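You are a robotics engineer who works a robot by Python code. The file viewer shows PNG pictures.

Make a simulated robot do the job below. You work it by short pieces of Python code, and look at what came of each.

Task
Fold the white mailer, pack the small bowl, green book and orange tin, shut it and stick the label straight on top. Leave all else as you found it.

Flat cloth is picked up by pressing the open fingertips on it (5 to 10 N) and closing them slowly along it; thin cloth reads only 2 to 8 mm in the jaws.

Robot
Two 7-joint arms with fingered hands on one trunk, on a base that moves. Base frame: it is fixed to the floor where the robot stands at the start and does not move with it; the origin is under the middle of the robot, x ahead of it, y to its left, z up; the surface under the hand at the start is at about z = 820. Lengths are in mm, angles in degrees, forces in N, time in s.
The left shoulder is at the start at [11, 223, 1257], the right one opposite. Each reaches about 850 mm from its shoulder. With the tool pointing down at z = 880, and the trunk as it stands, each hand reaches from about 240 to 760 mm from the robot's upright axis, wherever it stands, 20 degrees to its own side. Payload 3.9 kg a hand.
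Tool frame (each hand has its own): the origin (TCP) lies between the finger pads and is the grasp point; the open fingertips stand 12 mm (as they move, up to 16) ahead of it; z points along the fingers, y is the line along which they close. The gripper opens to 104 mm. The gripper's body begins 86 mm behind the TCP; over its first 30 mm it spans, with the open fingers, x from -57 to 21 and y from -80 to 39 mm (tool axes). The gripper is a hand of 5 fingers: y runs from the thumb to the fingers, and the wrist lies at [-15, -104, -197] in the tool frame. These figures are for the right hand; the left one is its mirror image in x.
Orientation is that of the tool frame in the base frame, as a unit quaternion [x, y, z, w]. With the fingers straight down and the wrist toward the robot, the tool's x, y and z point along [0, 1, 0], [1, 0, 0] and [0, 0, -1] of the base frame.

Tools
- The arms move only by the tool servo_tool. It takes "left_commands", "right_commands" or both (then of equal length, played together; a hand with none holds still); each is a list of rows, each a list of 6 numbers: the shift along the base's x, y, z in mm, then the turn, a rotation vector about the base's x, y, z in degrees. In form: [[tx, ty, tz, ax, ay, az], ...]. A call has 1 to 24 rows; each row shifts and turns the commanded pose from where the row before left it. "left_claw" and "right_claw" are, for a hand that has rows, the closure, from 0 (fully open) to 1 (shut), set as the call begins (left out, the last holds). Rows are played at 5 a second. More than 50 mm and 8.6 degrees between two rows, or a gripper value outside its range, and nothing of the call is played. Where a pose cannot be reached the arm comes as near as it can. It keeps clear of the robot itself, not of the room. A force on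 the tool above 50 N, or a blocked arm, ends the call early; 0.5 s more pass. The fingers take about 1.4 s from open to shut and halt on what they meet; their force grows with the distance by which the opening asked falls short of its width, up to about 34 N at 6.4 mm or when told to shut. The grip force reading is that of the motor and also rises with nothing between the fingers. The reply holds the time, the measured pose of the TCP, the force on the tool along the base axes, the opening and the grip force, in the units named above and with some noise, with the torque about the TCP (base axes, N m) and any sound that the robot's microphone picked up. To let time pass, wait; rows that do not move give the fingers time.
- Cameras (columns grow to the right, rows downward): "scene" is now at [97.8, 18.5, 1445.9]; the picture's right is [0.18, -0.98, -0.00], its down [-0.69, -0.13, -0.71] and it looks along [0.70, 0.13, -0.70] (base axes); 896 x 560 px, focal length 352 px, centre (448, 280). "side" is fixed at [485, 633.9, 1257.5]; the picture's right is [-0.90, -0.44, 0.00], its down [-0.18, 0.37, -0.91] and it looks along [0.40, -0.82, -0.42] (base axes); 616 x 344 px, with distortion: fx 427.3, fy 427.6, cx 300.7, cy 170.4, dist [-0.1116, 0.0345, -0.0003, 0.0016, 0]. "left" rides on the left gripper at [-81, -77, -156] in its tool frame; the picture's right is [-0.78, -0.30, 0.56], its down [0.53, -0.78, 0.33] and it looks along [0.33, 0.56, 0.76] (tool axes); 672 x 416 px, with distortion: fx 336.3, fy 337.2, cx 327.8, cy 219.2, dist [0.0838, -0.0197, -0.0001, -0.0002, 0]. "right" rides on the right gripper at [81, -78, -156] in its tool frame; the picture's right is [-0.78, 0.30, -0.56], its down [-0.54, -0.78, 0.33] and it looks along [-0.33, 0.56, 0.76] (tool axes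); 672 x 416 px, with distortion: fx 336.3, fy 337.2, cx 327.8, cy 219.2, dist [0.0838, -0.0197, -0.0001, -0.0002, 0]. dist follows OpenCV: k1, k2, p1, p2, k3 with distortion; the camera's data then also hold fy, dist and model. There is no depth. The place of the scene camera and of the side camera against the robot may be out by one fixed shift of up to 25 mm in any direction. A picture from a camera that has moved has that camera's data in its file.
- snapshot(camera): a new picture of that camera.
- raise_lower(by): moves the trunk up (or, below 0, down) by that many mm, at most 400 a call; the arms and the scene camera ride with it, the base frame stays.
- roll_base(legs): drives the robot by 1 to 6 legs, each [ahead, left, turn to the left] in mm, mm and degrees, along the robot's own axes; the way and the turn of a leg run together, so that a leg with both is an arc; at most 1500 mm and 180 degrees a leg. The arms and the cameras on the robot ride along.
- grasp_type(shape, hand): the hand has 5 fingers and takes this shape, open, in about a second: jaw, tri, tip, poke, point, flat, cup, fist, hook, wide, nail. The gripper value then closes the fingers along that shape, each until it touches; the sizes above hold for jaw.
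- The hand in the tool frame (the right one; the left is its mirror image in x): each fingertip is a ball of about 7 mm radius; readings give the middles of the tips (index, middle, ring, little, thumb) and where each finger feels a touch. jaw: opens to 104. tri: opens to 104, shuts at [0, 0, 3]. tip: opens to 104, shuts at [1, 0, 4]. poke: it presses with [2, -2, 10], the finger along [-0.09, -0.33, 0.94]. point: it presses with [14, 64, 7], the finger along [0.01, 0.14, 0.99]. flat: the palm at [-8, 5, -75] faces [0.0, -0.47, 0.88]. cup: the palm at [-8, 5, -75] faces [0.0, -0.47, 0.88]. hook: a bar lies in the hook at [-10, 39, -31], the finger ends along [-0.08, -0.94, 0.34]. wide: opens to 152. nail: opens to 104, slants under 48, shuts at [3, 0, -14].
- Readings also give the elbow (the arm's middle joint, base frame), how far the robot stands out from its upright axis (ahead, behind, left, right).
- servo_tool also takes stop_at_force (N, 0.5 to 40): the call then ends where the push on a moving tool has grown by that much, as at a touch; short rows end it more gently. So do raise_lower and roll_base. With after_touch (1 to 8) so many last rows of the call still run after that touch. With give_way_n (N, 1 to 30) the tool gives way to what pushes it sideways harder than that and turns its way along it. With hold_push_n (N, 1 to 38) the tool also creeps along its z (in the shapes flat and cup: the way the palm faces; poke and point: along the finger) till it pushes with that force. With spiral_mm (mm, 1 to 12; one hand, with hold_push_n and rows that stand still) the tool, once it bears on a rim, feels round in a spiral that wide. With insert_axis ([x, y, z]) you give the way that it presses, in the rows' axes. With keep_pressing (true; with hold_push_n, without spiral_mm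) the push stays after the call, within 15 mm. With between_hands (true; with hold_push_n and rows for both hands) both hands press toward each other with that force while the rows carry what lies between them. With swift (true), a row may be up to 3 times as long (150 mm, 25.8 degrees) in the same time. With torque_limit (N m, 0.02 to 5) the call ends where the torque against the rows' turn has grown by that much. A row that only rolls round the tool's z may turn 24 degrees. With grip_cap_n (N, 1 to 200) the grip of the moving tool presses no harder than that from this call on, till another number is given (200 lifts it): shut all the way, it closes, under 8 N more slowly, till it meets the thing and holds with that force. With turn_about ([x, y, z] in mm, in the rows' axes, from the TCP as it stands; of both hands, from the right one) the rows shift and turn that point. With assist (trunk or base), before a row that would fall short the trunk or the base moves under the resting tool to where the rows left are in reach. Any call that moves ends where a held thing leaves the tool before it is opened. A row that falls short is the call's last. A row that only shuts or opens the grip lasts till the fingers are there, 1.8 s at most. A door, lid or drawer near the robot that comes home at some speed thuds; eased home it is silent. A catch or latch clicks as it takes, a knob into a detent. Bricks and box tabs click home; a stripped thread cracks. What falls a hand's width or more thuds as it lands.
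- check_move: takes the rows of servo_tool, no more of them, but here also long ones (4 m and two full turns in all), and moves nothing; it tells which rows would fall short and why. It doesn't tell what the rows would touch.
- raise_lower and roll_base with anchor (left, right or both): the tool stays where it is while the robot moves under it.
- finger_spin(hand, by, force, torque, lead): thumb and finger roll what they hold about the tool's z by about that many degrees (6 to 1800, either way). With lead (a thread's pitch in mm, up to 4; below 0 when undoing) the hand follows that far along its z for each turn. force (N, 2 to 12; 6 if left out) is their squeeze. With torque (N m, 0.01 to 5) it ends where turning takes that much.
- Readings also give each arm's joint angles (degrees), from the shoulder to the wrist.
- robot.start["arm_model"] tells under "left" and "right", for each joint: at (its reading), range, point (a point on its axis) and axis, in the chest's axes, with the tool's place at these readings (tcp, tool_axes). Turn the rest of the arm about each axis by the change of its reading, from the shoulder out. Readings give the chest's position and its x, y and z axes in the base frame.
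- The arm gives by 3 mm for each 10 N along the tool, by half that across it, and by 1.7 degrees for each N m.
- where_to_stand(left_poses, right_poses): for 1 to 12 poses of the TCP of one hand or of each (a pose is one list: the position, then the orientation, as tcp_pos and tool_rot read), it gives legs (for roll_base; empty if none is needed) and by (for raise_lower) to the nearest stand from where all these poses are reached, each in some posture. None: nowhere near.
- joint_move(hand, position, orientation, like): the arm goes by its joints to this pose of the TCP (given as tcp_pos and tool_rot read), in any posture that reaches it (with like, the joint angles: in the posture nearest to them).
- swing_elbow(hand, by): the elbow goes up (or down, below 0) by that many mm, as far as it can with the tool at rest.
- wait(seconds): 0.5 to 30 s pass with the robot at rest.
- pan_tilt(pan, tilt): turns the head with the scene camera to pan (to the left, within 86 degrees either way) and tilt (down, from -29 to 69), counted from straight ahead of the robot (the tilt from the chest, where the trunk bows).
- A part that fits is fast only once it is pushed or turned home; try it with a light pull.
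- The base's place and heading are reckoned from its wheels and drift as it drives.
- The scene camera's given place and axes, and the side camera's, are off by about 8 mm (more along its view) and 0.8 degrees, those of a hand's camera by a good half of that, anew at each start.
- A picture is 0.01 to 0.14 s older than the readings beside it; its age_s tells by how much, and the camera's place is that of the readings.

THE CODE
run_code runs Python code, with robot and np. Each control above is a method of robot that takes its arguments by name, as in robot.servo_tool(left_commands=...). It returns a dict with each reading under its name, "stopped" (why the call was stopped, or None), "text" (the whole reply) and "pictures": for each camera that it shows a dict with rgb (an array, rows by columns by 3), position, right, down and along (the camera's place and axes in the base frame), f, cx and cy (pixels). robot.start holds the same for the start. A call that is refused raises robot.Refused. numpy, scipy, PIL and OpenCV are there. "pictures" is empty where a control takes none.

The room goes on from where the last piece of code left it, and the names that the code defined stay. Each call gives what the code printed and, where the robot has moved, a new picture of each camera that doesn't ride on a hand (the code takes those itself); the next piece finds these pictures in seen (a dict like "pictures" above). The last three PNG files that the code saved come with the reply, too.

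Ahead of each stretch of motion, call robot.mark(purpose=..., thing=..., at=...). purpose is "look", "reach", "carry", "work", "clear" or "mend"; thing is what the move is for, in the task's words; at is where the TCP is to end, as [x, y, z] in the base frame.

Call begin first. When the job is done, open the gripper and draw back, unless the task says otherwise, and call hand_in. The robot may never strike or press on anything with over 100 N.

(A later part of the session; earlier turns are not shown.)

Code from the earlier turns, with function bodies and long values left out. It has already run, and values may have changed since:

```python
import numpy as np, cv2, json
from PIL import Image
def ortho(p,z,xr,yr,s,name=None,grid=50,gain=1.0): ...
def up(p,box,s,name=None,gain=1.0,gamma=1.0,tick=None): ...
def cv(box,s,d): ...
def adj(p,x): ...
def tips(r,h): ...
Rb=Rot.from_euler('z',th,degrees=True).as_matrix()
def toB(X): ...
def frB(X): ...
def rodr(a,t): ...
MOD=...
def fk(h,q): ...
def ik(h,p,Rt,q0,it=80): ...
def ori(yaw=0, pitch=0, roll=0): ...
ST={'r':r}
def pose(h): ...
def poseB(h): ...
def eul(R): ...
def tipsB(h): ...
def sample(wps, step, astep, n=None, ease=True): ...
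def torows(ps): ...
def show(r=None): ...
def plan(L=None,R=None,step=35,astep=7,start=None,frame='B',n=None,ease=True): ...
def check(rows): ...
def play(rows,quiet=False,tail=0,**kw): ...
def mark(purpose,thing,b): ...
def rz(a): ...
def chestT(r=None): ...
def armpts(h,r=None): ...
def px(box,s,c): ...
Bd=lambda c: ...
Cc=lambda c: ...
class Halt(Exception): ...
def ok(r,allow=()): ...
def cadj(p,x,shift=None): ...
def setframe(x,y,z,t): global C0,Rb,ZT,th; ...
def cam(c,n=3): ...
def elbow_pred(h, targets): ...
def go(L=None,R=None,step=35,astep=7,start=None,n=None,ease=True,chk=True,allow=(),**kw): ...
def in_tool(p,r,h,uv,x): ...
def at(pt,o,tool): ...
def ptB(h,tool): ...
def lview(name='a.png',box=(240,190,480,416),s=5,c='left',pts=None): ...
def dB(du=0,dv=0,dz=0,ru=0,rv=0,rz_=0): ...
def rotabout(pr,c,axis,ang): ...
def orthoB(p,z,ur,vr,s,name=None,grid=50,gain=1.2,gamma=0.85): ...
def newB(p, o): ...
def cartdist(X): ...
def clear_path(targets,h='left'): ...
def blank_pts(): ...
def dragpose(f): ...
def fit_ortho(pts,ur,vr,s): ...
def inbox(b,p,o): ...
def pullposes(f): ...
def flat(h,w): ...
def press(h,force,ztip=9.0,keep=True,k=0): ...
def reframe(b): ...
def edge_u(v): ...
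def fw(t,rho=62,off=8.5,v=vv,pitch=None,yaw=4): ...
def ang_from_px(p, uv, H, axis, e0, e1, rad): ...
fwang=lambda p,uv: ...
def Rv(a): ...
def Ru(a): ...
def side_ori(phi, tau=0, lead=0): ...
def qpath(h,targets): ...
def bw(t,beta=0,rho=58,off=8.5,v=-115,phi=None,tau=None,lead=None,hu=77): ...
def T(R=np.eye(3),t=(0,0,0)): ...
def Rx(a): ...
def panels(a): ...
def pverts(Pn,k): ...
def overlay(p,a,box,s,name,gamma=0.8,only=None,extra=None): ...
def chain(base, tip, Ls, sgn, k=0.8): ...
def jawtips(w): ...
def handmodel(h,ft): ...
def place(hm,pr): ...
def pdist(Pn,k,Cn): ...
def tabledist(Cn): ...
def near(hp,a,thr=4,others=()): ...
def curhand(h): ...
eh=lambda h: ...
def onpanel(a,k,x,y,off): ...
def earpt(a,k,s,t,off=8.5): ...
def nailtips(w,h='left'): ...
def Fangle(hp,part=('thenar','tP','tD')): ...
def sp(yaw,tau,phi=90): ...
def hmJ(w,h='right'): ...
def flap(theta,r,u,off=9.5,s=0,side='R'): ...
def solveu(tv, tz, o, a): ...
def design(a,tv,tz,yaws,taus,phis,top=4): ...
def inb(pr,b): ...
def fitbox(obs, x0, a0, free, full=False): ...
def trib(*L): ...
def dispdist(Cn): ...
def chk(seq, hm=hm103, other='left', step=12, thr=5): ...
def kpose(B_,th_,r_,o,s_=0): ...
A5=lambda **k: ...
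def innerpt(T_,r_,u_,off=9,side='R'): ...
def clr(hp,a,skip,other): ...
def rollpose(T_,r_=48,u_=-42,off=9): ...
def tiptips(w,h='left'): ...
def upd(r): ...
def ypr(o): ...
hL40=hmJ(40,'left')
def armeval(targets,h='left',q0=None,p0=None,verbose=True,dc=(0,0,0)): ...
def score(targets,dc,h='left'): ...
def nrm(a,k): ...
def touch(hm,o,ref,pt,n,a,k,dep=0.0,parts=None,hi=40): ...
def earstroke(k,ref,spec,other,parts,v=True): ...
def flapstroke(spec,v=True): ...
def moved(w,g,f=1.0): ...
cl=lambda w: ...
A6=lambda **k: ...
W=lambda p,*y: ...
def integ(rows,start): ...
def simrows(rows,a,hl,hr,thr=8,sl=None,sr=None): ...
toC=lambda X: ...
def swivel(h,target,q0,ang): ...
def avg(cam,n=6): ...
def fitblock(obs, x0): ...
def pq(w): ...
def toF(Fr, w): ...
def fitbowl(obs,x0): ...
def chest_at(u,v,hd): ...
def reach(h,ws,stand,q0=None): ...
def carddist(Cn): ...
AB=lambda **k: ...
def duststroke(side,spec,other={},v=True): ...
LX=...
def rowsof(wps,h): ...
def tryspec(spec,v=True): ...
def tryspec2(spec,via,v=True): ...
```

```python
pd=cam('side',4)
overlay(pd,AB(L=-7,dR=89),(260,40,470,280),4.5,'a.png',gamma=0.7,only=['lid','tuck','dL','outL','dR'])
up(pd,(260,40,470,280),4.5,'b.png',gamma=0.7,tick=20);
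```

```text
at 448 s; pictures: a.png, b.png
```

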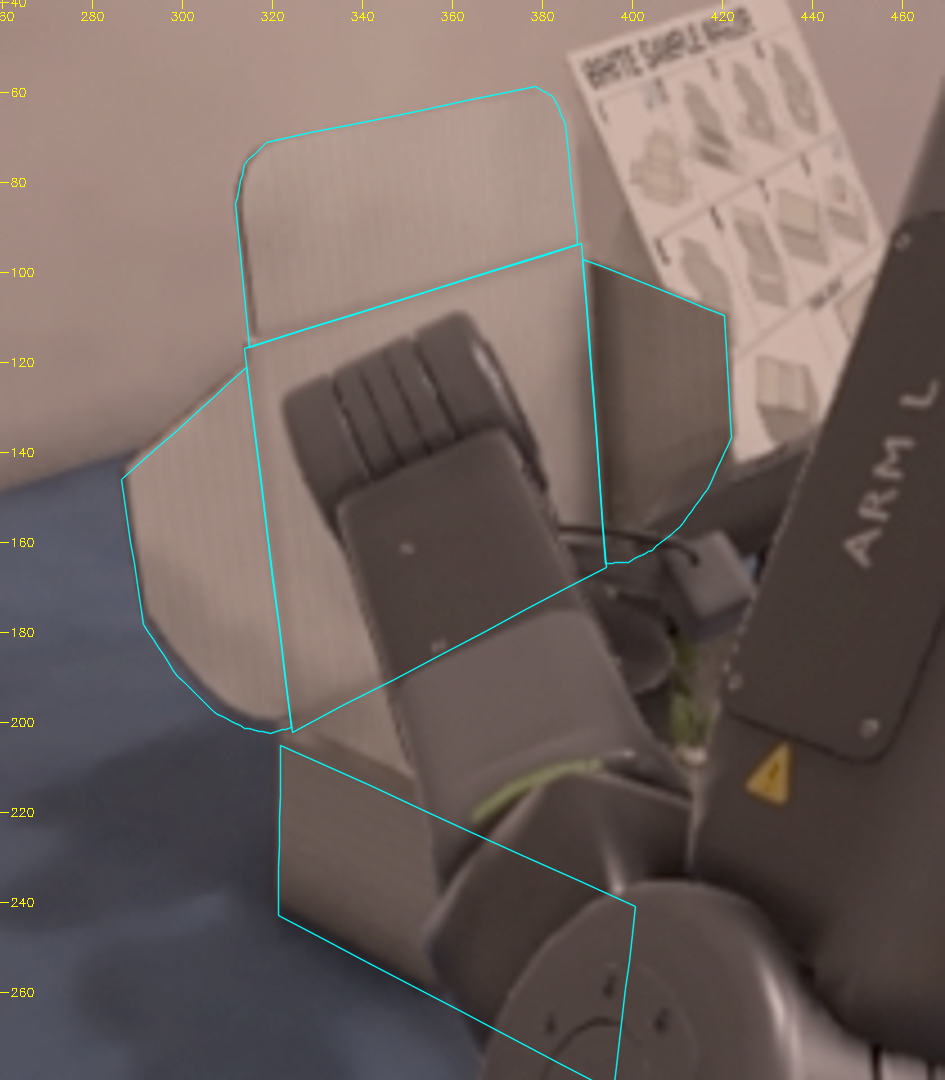

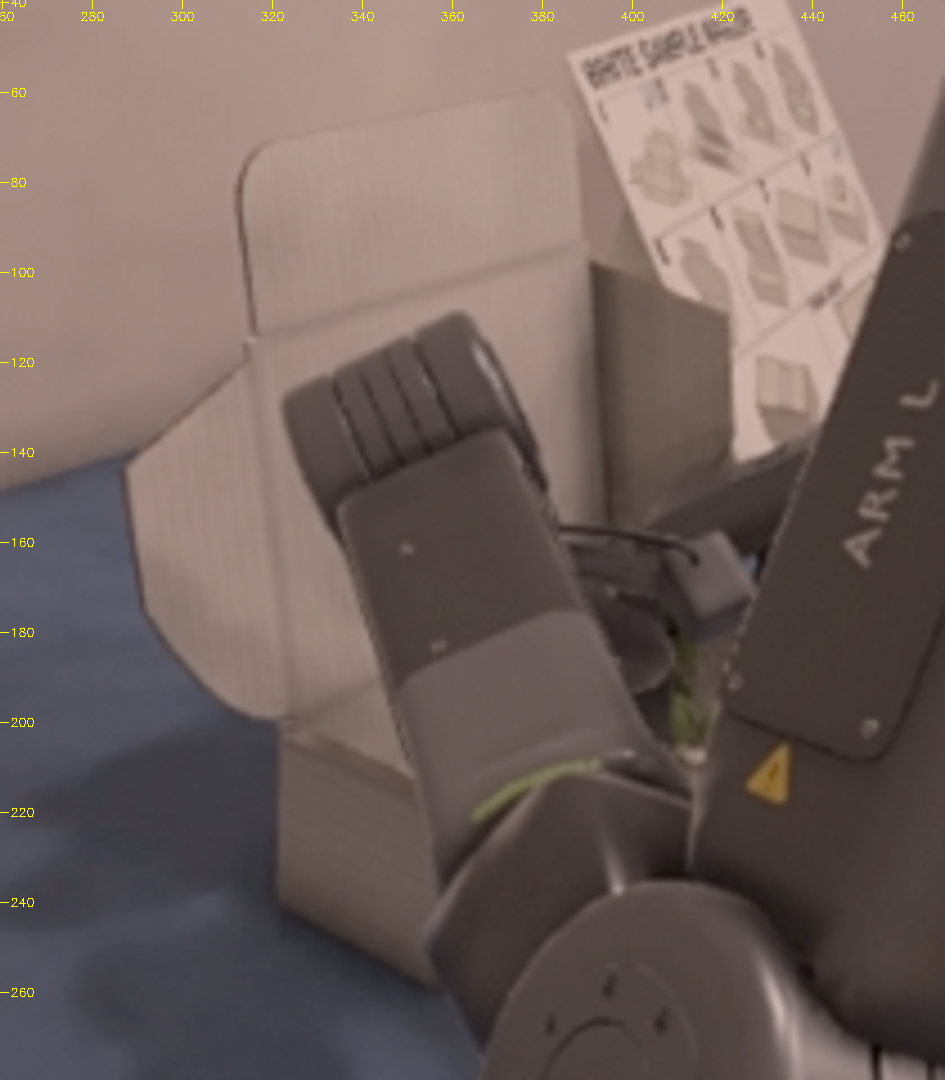

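```python
specDL3=[(0,-7,46,46,(-18,8,-30)),(25,1,46,46,(-17,8,-30)),(50,2,46,46,(-15,8,-30)),(75,0,46,46,(-15,8,-30)),(100,-4,47,47,(-15,8,-30)),(125,-7,48,48,(-12,10,-30)),(150,-10,50,50,(-6,14,-30)),(170,-14,52,52,(2,18,-30)),(178,-19,52,52,(5,22,-30))]
SDL3=duststroke('L',specDL3,other=dict(dR=89),v=False); w0=SDL3[0][1]
hL60=hmJ(60,'left'); a0=AB(L=-7,dR=89)
A1=[W((-3,34,104),-88,0,0),W((-5,120,128),-68,3,-10),W((12,205,128),-42,6,-24),W((50,222,123),-32,8,-30)]
A2=[W((82,216,120),-26,8,-30),W((98,200,119),-21,8,-30),(w0[0]+np.array([15,2,0]),w0[1])]
chk([(a0,poseB('left'))]+[(a0,w) for w in A1],hm=hL60,other='right',thr=9)
print('--'); chk([(a0,w) for w in A1[-1:]+A2],hm=hL40,other='right',thr=9)
q=armeval(A1+A2+[w for a,w in SDL3])
c=robot.check_move(**rowsof(A1+A2+[w for a,w in SDL3],'left')); print(c['text'][:200])
```

```text
[-3. 32. 33.] hand:rP-iP 18 
[-3. 32. 45.] hand:rM-iP 19 
[-3. 32. 57.] hand:rP-iP 20 
[-3. 33. 69.] hand:mP-iP 20 
[-3. 33. 80.] hand:mP-iP 20 
[-3. 34. 92.] hand:mP-palm 19 
[ -3.  34. 104.] hand:mM-palm 21 
--
[ -3.  34. 104.] [-88.  -0.   0.] q [ -11.   36.   -2.  134. -119.   85.  143.] err 0.0 cart 73 elbow [ 543.  347. 1014.] J6 [ 674.   96. 1122.]
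[ -5. 120. 128.] [-68.   3. -10.] q [ -29.   38.   25.  134. -103.   81.  148.] err 0.0 cart 81 elbow [ 492.  408. 1050.] J6 [ 696.  200. 1134.]
[ 12. 205. 128.] [-42.   6. -24.] q [-37.  30.  44. 122. -91.  80. 152.] err 0.0 cart 57 elbow [ 438.  412. 1051.] J6 [ 717.  311. 1111.]
[ 50. 222. 123.] [-32.   8. -30.] q [-33.  31.  44. 114. -88.  77. 155.] err 0.0 cart 55 elbow [ 453.  403. 1042.] J6 [ 743.  331. 1091.]
[ 82. 216. 120.] [-26.   8. -30.] q [-30.  31.  41. 113. -93.  72. 161.] err 0.0 cart 56 elbow [ 466.  395. 1035.] J6 [ 754.  315. 1088.]
[ 98. 200. 119.] [-21.   8. -30.] q [ -27.   29.   39.  115. -100.   69.  167.] err 0.0 cart 51 elbow [ 467.  382. 1024.] J6 [ 750.  293. 1087.]
[ 92. 173. 119.] [-18.   8. -30.] q [ -25.   22.   38.  121. -108.   71.  171.] err 3.1 cart 31 elbow [ 448.  352. 1002.] J6 [ 727.  267. 1086.]
[ 77. 171. 119.] [-18.   8. -30.] q [ -25.   18.   40.  123. -109.   75.  170.] err 0.0 cart 20 elbow [431. 336. 994.] J6 [ 712.  270. 1086.]
[ 49. 170. 122.] [-17.   8. -30.] q [ -27.   12.   44.  128. -110.   78.  169.] err 0.0 cart 13 elbow [400. 323. 991.] J6 [ 682.  276. 1089.]
[ 30. 159. 122.] [-15.   8. -30.] q [ -28.    6.   45.  132. -113.   79.  168.] err 0.0 cart 22 elbow [372. 301. 987.] J6 [ 655.  271. 1090.]
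[ 19. 143. 124.] [-15.   8. -30.] q [ -27.    2.   45.  135. -115.   82.  168.] err 0.0 cart 31 elbow [358. 280. 983.] J6 [ 640.  259. 1092.]
[ 18. 123. 128.] [-15.   8. -30.] q [ -25.   -2.   43.  138. -119.   84.  169.] err 0.0 cart 40 elbow [354. 257. 977.] J6 [ 633.  240. 1096.]
[ 24. 101. 130.] [-12.  10. -30.] q [ -24.   -8.   41.  140. -126.   82.  168.] err 0.0 cart 59 elbow [340. 221. 975.] J6 [ 619.  217. 1093.]
[ 39.  80. 129.] [ -6.  14. -30.] q [ -23.  -17.   38.  141. -133.   76.  164.] err 0.0 cart 79 elbow [316. 175. 982.] J6 [ 601.  190. 1082.]
[ 54.  67. 126.] [  2.  18. -30.] q [ -26.  -22.   30.  141. -141.   62.  165.] err 0.4 cart 111 elbow [288. 160. 997.] J6 [ 582.  162. 1070.]
[ 62.  63. 123.] [  5.  22. -30.] q [ -30.  -22.   26.  140. -142.   52.  164.] err 0.5 cart 107 elbow [ 275.  169. 1004.] J6 [ 573.  152. 1056.]
every row is in reach
left fingertips at the last pose, as now bent (base frame): [[721.0, -2.0, 943.0], [728.0, 11.0, 936.0], [733.0, 27.0, 932.0], [733.0, 46.0, 933.0], [673.0, 15.0, 921.0]]
at 448 s; pictures: scene, side
```

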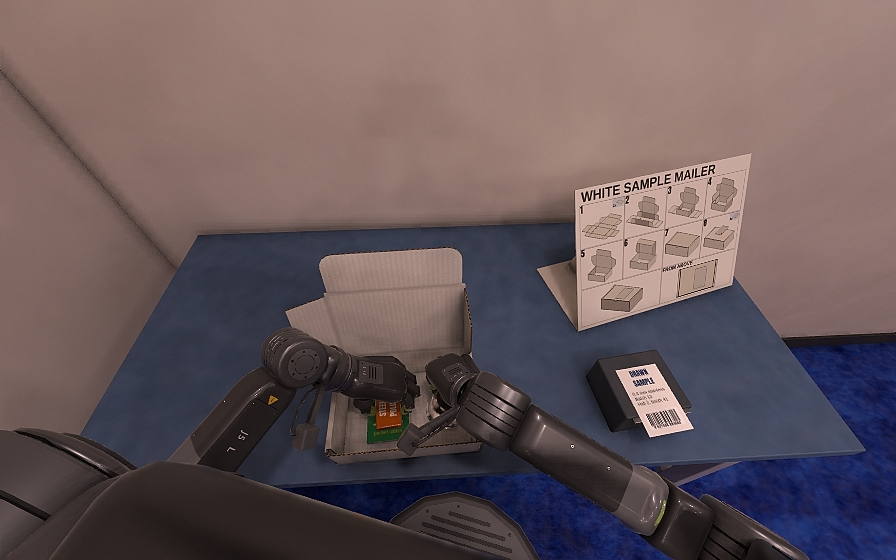

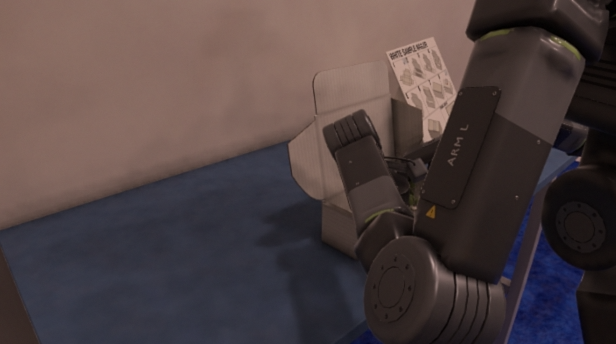

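```python
specDL3=[(0,-7,46,46,(-10,8,-32)),(25,1,46,46,(-10,8,-31)),(50,2,46,46,(-10,9,-30)),(75,0,46,46,(-11,10,-30)),(100,-4,47,47,(-12,10,-30)),(125,-7,48,48,(-10,11,-30)),(150,-10,50,50,(-5,15,-30)),(170,-14,52,52,(2,19,-30)),(178,-19,52,52,(5,22,-30))]
SDL3=duststroke('L',specDL3,other=dict(dR=89),v=True); w0=SDL3[0][1]
A2=[W((84,218,120),-30,8,-30),W((102,202,119),-22,8,-31),W((96,176,118),-11,8,-32)]
print('--'); chk([(a0,w) for w in A1[-1:]+A2+[w0]],hm=hL40,other='right',thr=9)
q=armeval(A1+A2+[w for a,w in SDL3])
c=robot.check_move(**rowsof(A1+A2+[w for a,w in SDL3],'left')); print(c['text'][:200])
```

```text
0 [ 77. 167. 118.] (-10, 8, -32) iP 2.5 | dL:{iP: 0, iM: 5, iD: 2}
25 [ 48. 167. 122.] (-10, 8, -31) iD 0.0 | dL:{iD: 0}
50 [ 29. 157. 122.] (-10, 9, -30) iD 0.0 | dL:{iD: 0}
75 [ 19. 142. 123.] (-11, 10, -30) iD 0.0 | dL:{iM: 7, iD: 0}
100 [ 17. 122. 127.] (-12, 10, -30) iD -0.5 | dL:{iM: 4, iD: 0}
125 [ 24. 100. 129.] (-10, 11, -30) iD -0.5 | dL:{iM: 2, iD: 0, mD: 7}
150 [ 39.  80. 128.] (-5, 15, -30) iD -0.5 | dL:{iM: 1, iD: 0, mM: 1, mD: 1, rM: 5, rD: 5}
170 [ 54.  67. 126.] (2, 19, -30) rM 2.5 | lid:{mM: 5, mD: 5, rM: 2, rD: 2, lM: 6, lD: 6} dL:{iM: 5, iD: 3, mM: 0, mD: 0, rM: 0, rD: 0, lM: 6, lD: 6}
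178 [ 62.  63. 123.] (5, 22, -30) rD 6.5 | lid:{mM: 5, mD: 3, rM: 2, rD: 1, lM: 6, lD: 5} dL:{iD: 6, mM: 4, mD: 2, rM: 1, rD: 0, lM: 6, lD: 5}
--
[ 77. 167. 118.] dL:{iP: 0, iM: 5, iD: 2} 
[ -3.  34. 104.] [-88.  -0.   0.] q [ -11.   36.   -2.  134. -119.   85.  143.] err 0.0 cart 73 elbow [ 543.  347. 1014.] J6 [ 674.   96. 1122.]
[ -5. 120. 128.] [-68.   3. -10.] q [ -29.   38.   25.  134. -103.   81.  148.] err 0.0 cart 81 elbow [ 492.  408. 1050.] J6 [ 696.  200. 1134.]
[ 12. 205. 128.] [-42.   6. -24.] q [-37.  30.  44. 122. -91.  80. 152.] err 0.0 cart 57 elbow [ 438.  412. 1051.] J6 [ 717.  311. 1111.]
[ 50. 222. 123.] [-32.   8. -30.] q [-33.  31.  44. 114. -88.  77. 155.] err 0.0 cart 55 elbow [ 453.  403. 1042.] J6 [ 743.  331. 1091.]
[ 84. 218. 120.] [-30.   8. -30.] q [-29.  34.  40. 110. -90.  74. 157.] err 0.0 cart 61 elbow [ 481.  400. 1040.] J6 [ 768.  317. 1088.]
[102. 202. 119.] [-22.   8. -31.] q [-27.  31.  38. 113. -97.  69. 166.] err 0.0 cart 59 elbow [ 475.  387. 1029.] J6 [ 759.  296. 1085.]
[ 96. 176. 118.] [-11.   8. -32.] q [ -20.   13.   43.  122. -115.   77.  171.] err 6.5 cart 31 elbow [433. 301. 977.] J6 [ 715.  268. 1082.]
[ 77. 167. 118.] [-10.   8. -32.] q [ -19.    7.   45.  126. -117.   81.  171.] err 0.3 cart 39 elbow [410. 275. 970.] J6 [ 691.  265. 1082.]
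[ 48. 167. 122.] [-10.   8. -31.] q [ -22.    2.   49.  131. -117.   83.  169.] err 0.0 cart 46 elbow [382. 263. 971.] J6 [ 662.  270. 1087.]
[ 29. 157. 122.] [-10.   9. -30.] q [ -24.   -3.   50.  134. -118.   84.  166.] err 0.0 cart 47 elbow [357. 247. 974.] J6 [ 637.  266. 1087.]
[ 19. 142. 123.] [-11.  10. -30.] q [ -25.   -6.   49.  137. -118.   83.  164.] err 0.0 cart 50 elbow [342. 235. 977.] J6 [ 623.  256. 1086.]
[ 17. 122. 127.] [-12.  10. -30.] q [ -24.   -8.   46.  139. -121.   84.  165.] err 0.0 cart 57 elbow [339. 224. 976.] J6 [ 619.  239. 1090.]
[ 24. 100. 129.] [-10.  11. -30.] q [ -23.  -12.   42.  141. -127.   82.  165.] err 0.0 cart 74 elbow [330. 201. 976.] J6 [ 611.  215. 1090.]
[ 39.  80. 128.] [ -5.  15. -30.] q [ -23.  -19.   38.  141. -133.   74.  162.] err 0.0 cart 103 elbow [309. 168. 985.] J6 [ 596.  189. 1079.]
[ 54.  67. 126.] [  2.  19. -30.] q [ -27.  -22.   30.  141. -140.   60.  164.] err 0.4 cart 110 elbow [285. 162. 998.] J6 [ 580.  162. 1067.]
[ 62.  63. 123.] [  5.  22. -30.] q [ -30.  -22.   26.  140. -142.   52.  164.] err 0.5 cart 107 elbow [ 275.  169. 1004.] J6 [ 573.  152. 1056.]
every row is in reach
left fingertips at the last pose, as now bent (base frame): [[721.0, -2.0, 943.0], [728.0, 11.0, 936.0], [733.0, 27.0, 932.0], [733.0, 46.0, 933.0], [673.0, 15.0, 921.0]]
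at 448 s; pictures: scene, side
```

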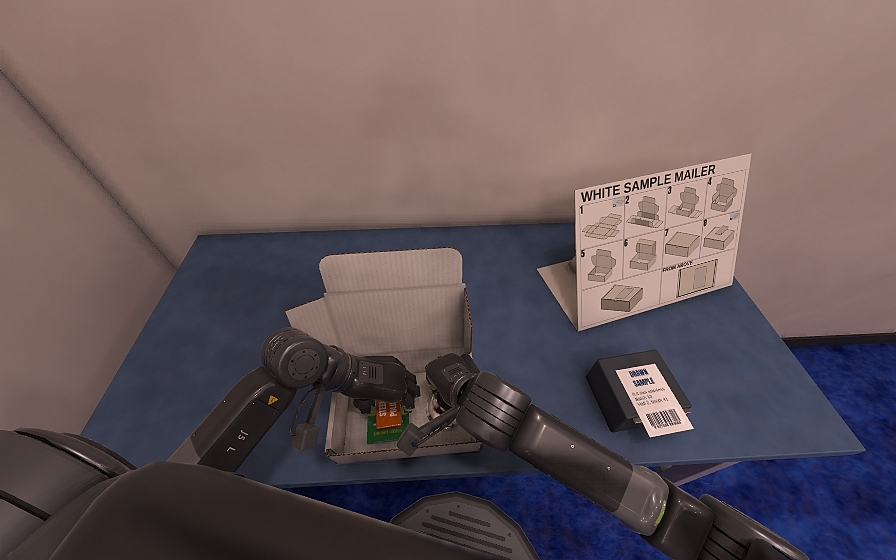

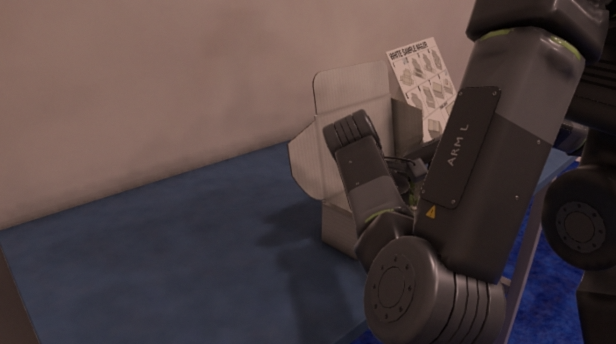

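```python
mark('clear','orange tin',A1[0][0])
pl0=poseB('left')
rows=plan(L=A1,step=32,astep=7)
rows['left_commands']=[dB(0,0,4),dB(0,0,4),dB(0,0,5)]+rows['left_commands']
print(len(rows['left_commands']))
mark('reach','left dust flap of the white mailer',A1[-1][0])
r=ok(play(rows,left_claw=cl(60)))
print(r['left_joint angles'],r['left_elbow'],cartdist(np.array(r['left_elbow']))-88)
ps=cam('scene'); pl=cam('left'); pd=cam('side')
overlay(ps,a0,(200,200,520,480),3.2,'a.png',only=['lid','tuck','dL','dR','front','stripL','stripR'])
overlay(pl,a0,(0,0,672,416),1.6,'b.png',only=['lid','tuck','dL','dR','outL'])
```

```text
16
t 451.8 stopped None
l B [ 47.7 224.9 128.6] ypr [-32.3   7.6 -30.1] F [ 0.7 -0.7 -0.1] M [0.   0.02 0.  ] w 59.3 g 0.1 jaw
r B [ -3.7 -65.3  45. ] ypr [20.3 -0.1  0.6] F [-0.3 -1.7 23.9] M [-0.02  0.31  0.  ] w 15.4 g 0.0 jaw
  | right_still pressing with: 24
  | right_touch: [[9.5, 15.0, 12.1], -, -, -, [2.9, -20.3, 11.9]]
  | left joints allow a turn about the tool's z of: [360.0, -10.0]
  | stops so far: 2
[-28.4, 26.7, 47.6, 114.4, -91.7, 84.5, 155.4] [457.6, 377.0, 1021.2] [44.95141498]
at 452 s; pictures: scene, side, a.png, b.png
```

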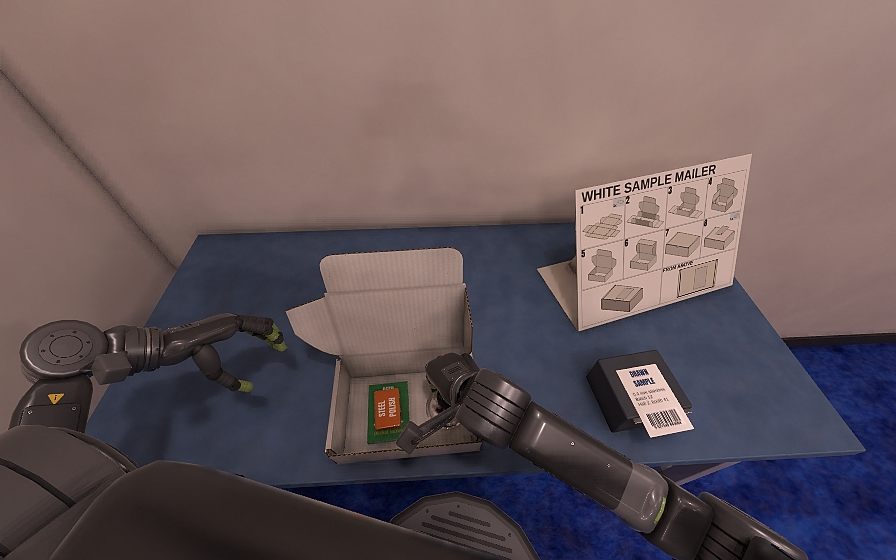

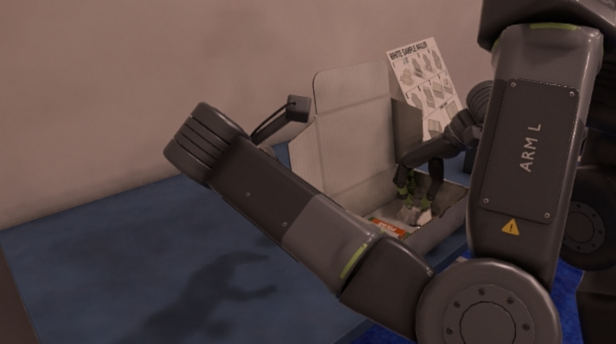

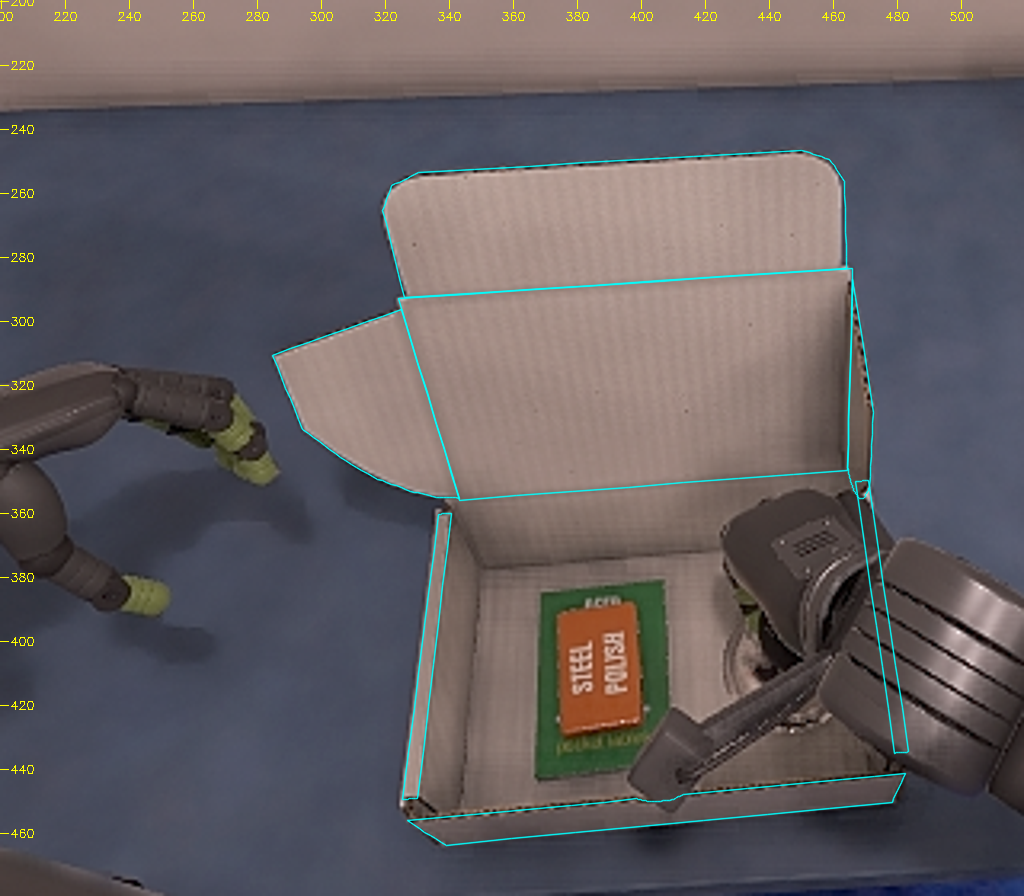

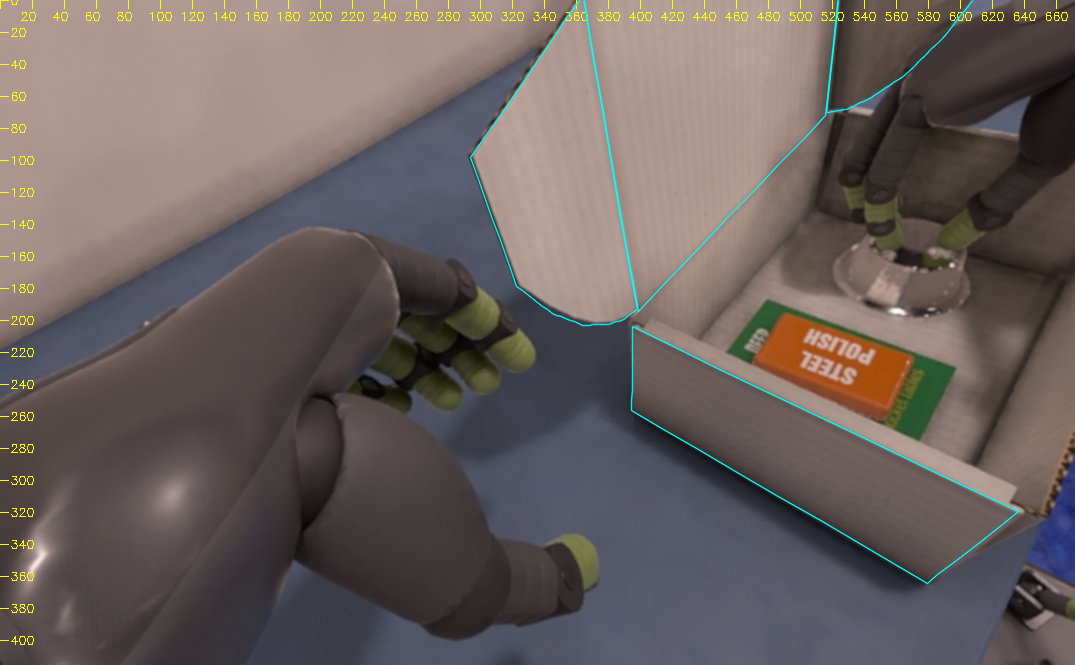

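```python
wps=A2+[w for a,w in SDL3[:8]]
rows=plan(L=wps,step=18,astep=6); print(len(rows['left_commands']))
mark('work','left dust flap of the white mailer',wps[-1][0])
check(rows)
r=ok(play(rows,left_claw=cl(40),tail=0))
print(r['left_joint angles'],r['left_elbow'],cartdist(np.array(r['left_elbow']))-88)
ps=cam('scene'); pl=cam('left'); prr=cam('right')
aa=AB(L=-14,dR=89,dL=170)
overlay(ps,aa,(240,200,520,480),3.4,'a.png',only=['lid','tuck','dL','dR','front','stripL','stripR'])
overlay(pl,aa,(0,0,672,416),1.6,'b.png',only=['lid','tuck','dL','dR','outL'])
```

```text
17
CHECK: left hand would fall short: row 16, 17 (row 16: the arm would meet the robot's body; short by 11.0 mm and 4.0 degrees; another posture of the arm reaches the last pose; with assist the robot looks for a place from which the rows are in reach)
left fingertips at the last pose, as now bent (base frame): [[728.0, -5.0, 957.0], [735.0, 9.0, 949.0], [742.0, 23.0, 945.0], [747.0, 41.0, 948.0], [661.0, 20.0, 930.0]]
t 455.5 stopped None
l B [ 38.3  76.4 126.5] ypr [ -3.8  15.7 -29.9] F [-2.6  1.5 -0.8] M [-0.03  0.    0.11] w 39.9 g 0.1 jaw
r B [ -4.  -64.8  43.6] ypr [20.3 -0.1  0.7] F [-2.  -1.9 21.4] M [ 0.01  0.36 -0.01] w 15.5 g 0.1 jaw
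  | left_touch: [-, [11.5, 45.8, -2.5], -, -, -]
  | left hand out of reach, approached as far as the arm can: row 16 (row 16: the arm would meet the robot's body; short by 10.0 mm and 4.0 degrees)
  | right_still pressing with: 24
  | right_touch: [[10.2, 16.0, 11.3], -, -, -, [3.5, -19.0, 11.5]]
  | left joints allow a turn about the tool's z of: [270.0, 0.0]
  | stops so far: 2
[-31.0, -10.0, 29.3, 141.7, -134.9, 62.7, 172.0] [305.5, 233.7, 993.7] [46.82889156]
at 456 s; pictures: scene, side, a.png, b.png
```

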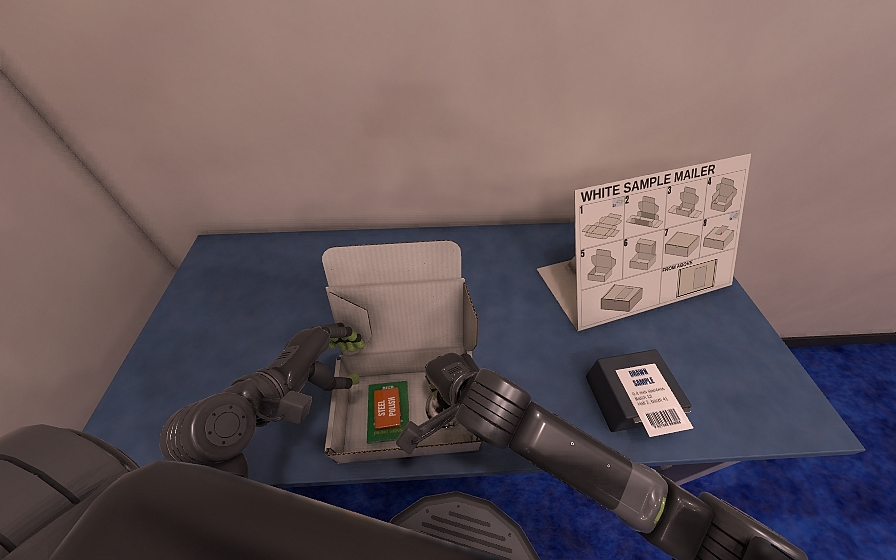

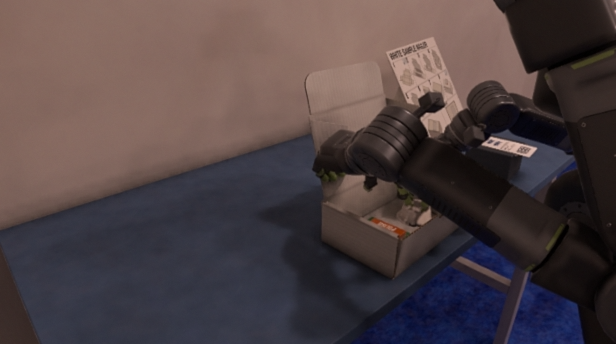

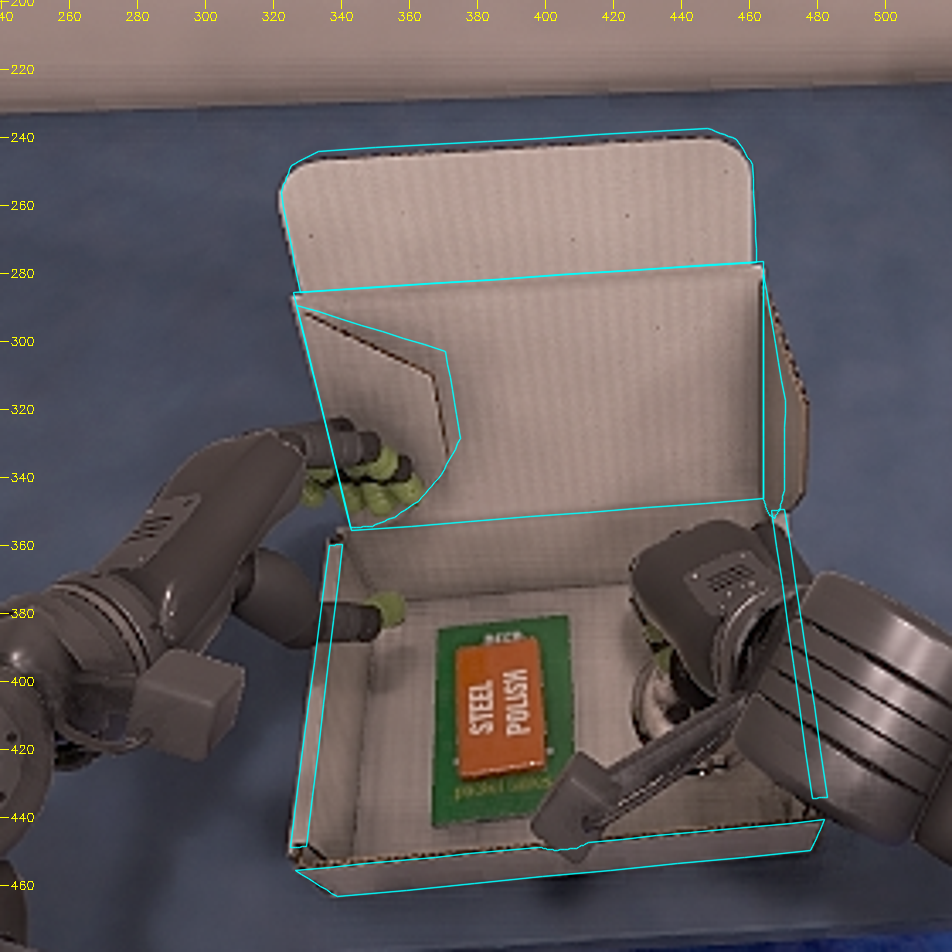

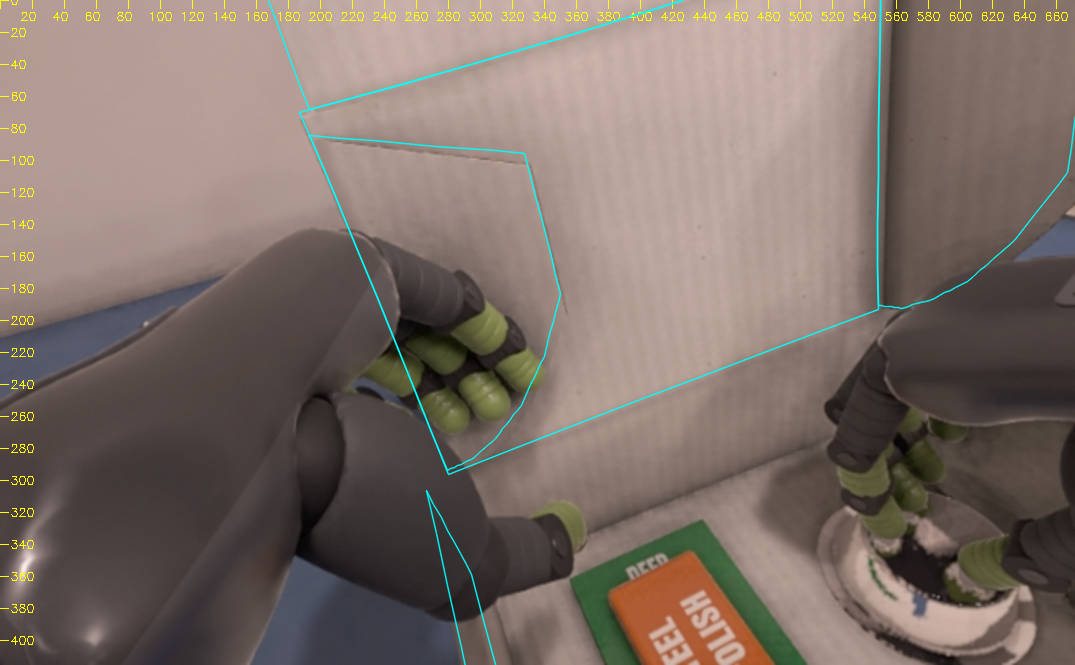

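```python
ps=cam('scene',5); pd=cam('side',4); prr=cam('right',3)
aa=AB(L=-12.5,dR=80,dL=157)
im1=up(ps,(420,260,520,400),7,gamma=0.7,tick=20); im2=overlay(ps,aa,(420,260,520,400),7,None,only=['lid','dR','stripR'])
Image.fromarray(np.hstack([im1,im2])).save('a.png')
overlay(prr,aa,(0,0,672,416),1.6,'b.png',only=['lid','tuck','dL','dR','stripR'])
overlay(pl,aa,(0,0,672,416),1.6,'c.png',only=['lid','tuck','dL','dR','stripR'])
print(near(curhand('right'),aa,thr=25))
```

```text
eBR:{lP: 16, lM: 14, lD: 11} dR:{lP: 14, lM: 21, palm: 10} outR:{lP: 19, lM: 17, lD: 14} stripR:{lP: 12, lM: 11, lD: 15} inR:{rM: 24, rD: 20, lP: 12, lM: 10, lD: 7}
at 456 s; pictures: a.png, b.png, c.png
```

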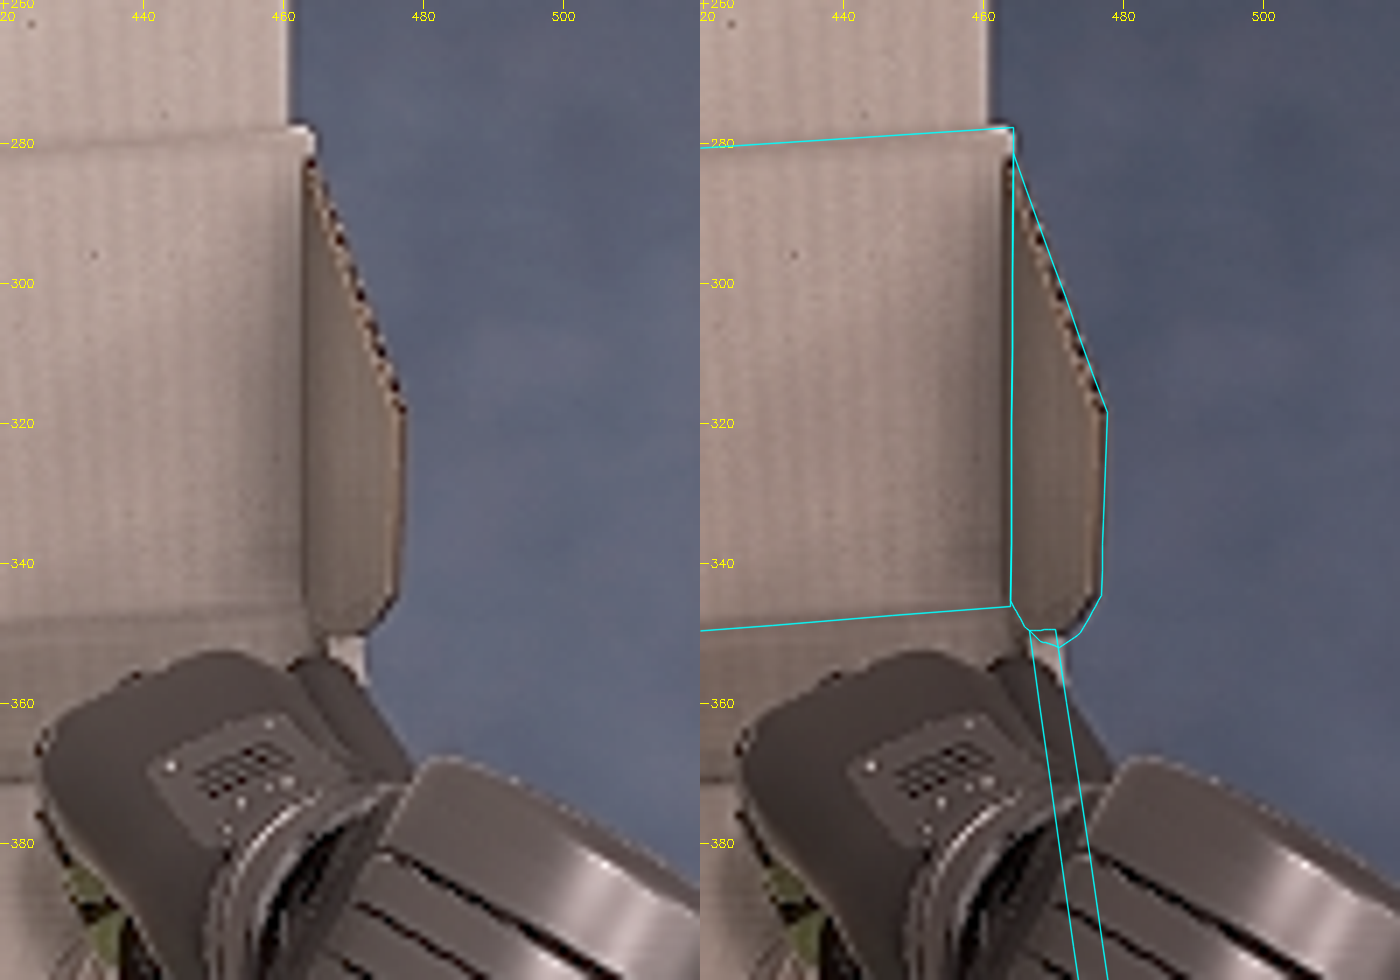

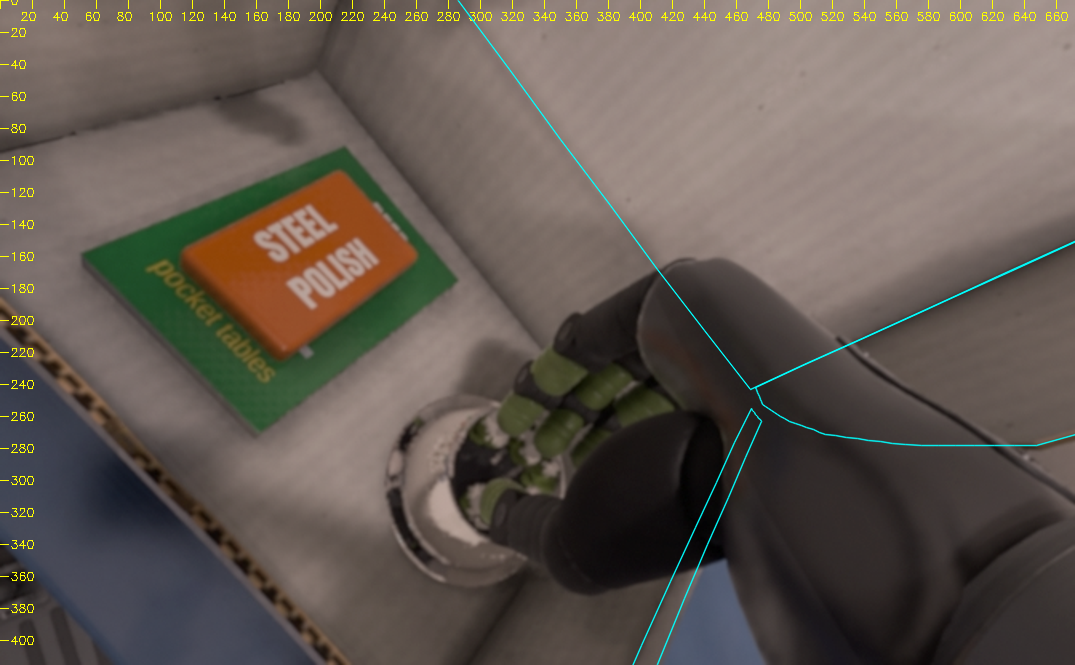

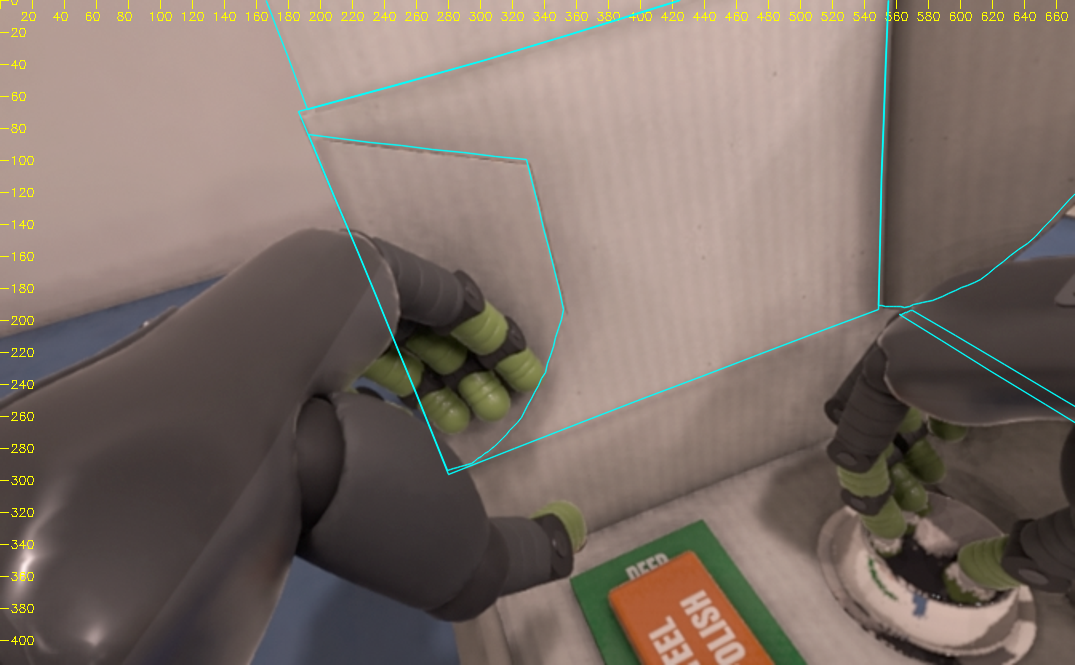

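```python
for yaws in [(-5,-4),(-7,-7),(-2,0)]:
    S=duststroke('L',[(170,-17,54,53,(yaws[0],18,-30)),(178,-22,54,53,(yaws[1],21,-30))],other=dict(dR=81))
    c=robot.check_move(**plan(L=[w for a,w in S],step=8,astep=3)); print(c['text'][:160])
print(near(curhand('left'),aa,thr=6))
print(ST['r']['left_fingertips'])
```

```text
170 [ 54.  69. 129.] (-5, 18, -30) rM 7.0 | lid:{mM: 8, mD: 8, rM: 3, rD: 3, lM: 4, lD: 4} dL:{iD: 7, mM: 3, mD: 3, rM: 0, rD: 0, lM: 4, lD: 4}
178 [ 62.  65. 126.] (-4, 21, -30) rD 11.0 | lid:{mM: 6, mD: 5, rM: 1, rD: 0, lM: 2, lD: 2} dL:{mM: 5, mD: 4, rM: 0, rD: 0, lM: 2, lD: 2}
every row is in reach
left fingertips at the last pose, as now bent (base frame): [[728.0, -8.0, 956.0], [734.0, 7.0, 948.0], [744.0, 19.0, 944.0], [752.0, 37.0
170 [ 53.  70. 129.] (-7, 18, -30) rM 8.0 | lid:{rM: 2, rD: 2, lM: 3, lD: 3} dL:{mM: 3, mD: 3, rM: 0, rD: 0, lM: 3, lD: 3}
178 [ 61.  67. 127.] (-7, 21, -30) rD 12.5 | lid:{mM: 7, mD: 6, rM: 1, rD: 0, lM: 0, lD: 0} dL:{mM: 6, mD: 5, rM: 0, rD: 0, lM: 0, lD: 0}
every row is in reach
left fingertips at the last pose, as now bent (base frame): [[727.0, -7.0, 957.0], [733.0, 7.0, 948.0], [744.0, 19.0, 944.0], [753.0, 36.0
170 [ 55.  67. 128.] (-2, 18, -30) rM 5.0 | lid:{mM: 7, mD: 7, rM: 2, rD: 2, lM: 4, lD: 4} dL:{iM: 7, iD: 5, mM: 2, mD: 1, rM: 0, rD: 0, lM: 4, lD: 4}
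178 [ 63.  64. 126.] (0, 21, -30) rD 9.5 | lid:{mM: 6, mD: 5, rM: 2, rD: 1, lM: 4, lD: 4} dL:{mM: 5, mD: 3, rM: 1, rD: 0, lM: 4, lD: 3}
left hand would fall short: row 3, 4 (row 3: the arm would meet the robot's body; short by 7.0 mm and 1.0 degrees; another posture of the arm reaches the last p
dL:{iD: 5}
[[-6.4, 28.4, 4.2], [10.7, 24.7, 3.6], [26.8, 28.0, 0.2], [43.3, 29.8, -12.1], [-0.3, -28.0, 2.3]]
at 456 s; pictures: scene, side
```

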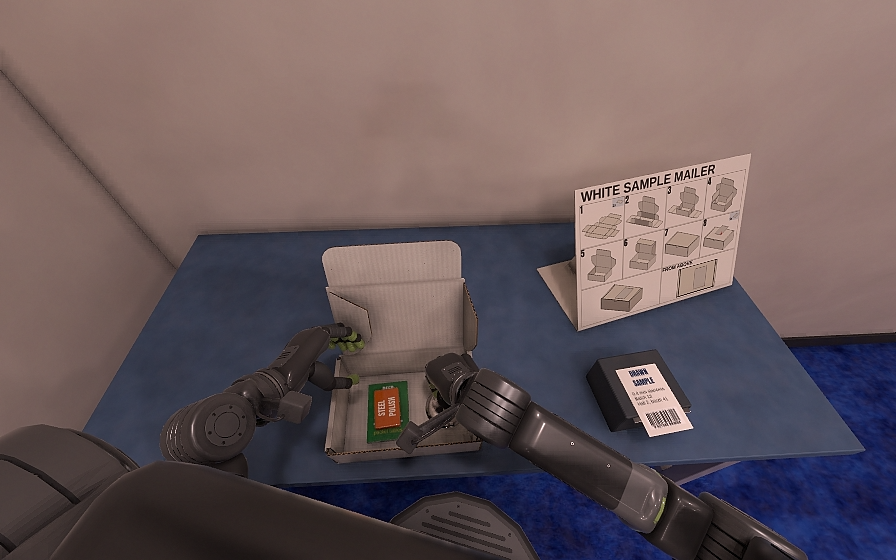

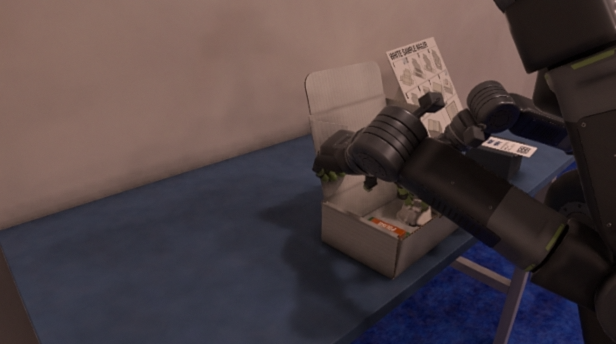

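```python
wps=[W((50,68,127),-5,18,-30),W((60,63,125),-4,21,-30)]
rows=plan(L=wps,step=7,astep=3); c=robot.check_move(**rows); print(c['text'])
print(frB(wps[-1][0]+wps[-1][1]@np.array(ST['r']['left_fingertips'][0])).round())
assert 'every row' in c['text']
mark('work','left dust flap of the white mailer',wps[-1][0])
r=ok(play(rows))
ps=cam('scene'); pl=cam('left'); prr=cam('right')
aa=AB(L=-20,dR=81,dL=176)
overlay(ps,aa,(280,200,520,420),4,'a.png',only=['lid','tuck','dL','dR','front','stripL','stripR'])
overlay(pl,aa,(0,0,672,416),1.6,'b.png',only=['lid','tuck','dL','dR','outL'])
```

```text
every row is in reach
left fingertips at the last pose, as now bent (base frame): [[725.0, -9.0, 955.0], [731.0, 5.0, 947.0], [741.0, 17.0, 943.0], [749.0, 35.0, 946.0], [680.0, 15.0, 933.0]]
[722.  -9. 955.]
t 457.1 stopped None
l B [ 61.2  64.1 127.1] ypr [ -3.7  21.1 -29.9] F [-3.8  1.3  0.8] M [ 0.01 -0.09  0.1 ] w 40.3 g 0.1 jaw
r B [ -3.6 -65.   43.5] ypr [20.3  0.2  0.6] F [-1.4 -1.  25.2] M [0.05 0.32 0.01] w 15.0 g 0.1 jaw
  | left_touch: [-, [13.0, 46.2, -1.4], -, -, -]
  | right_still pressing with: 24
  | right_touch: [[9.9, 15.8, 11.9], -, -, -, [3.5, -16.4, 11.8]]
  | left joints allow a turn about the tool's z of: [280.0, 0.0]
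  | stops so far: 2
at 457 s; pictures: scene, side, a.png, b.png
```

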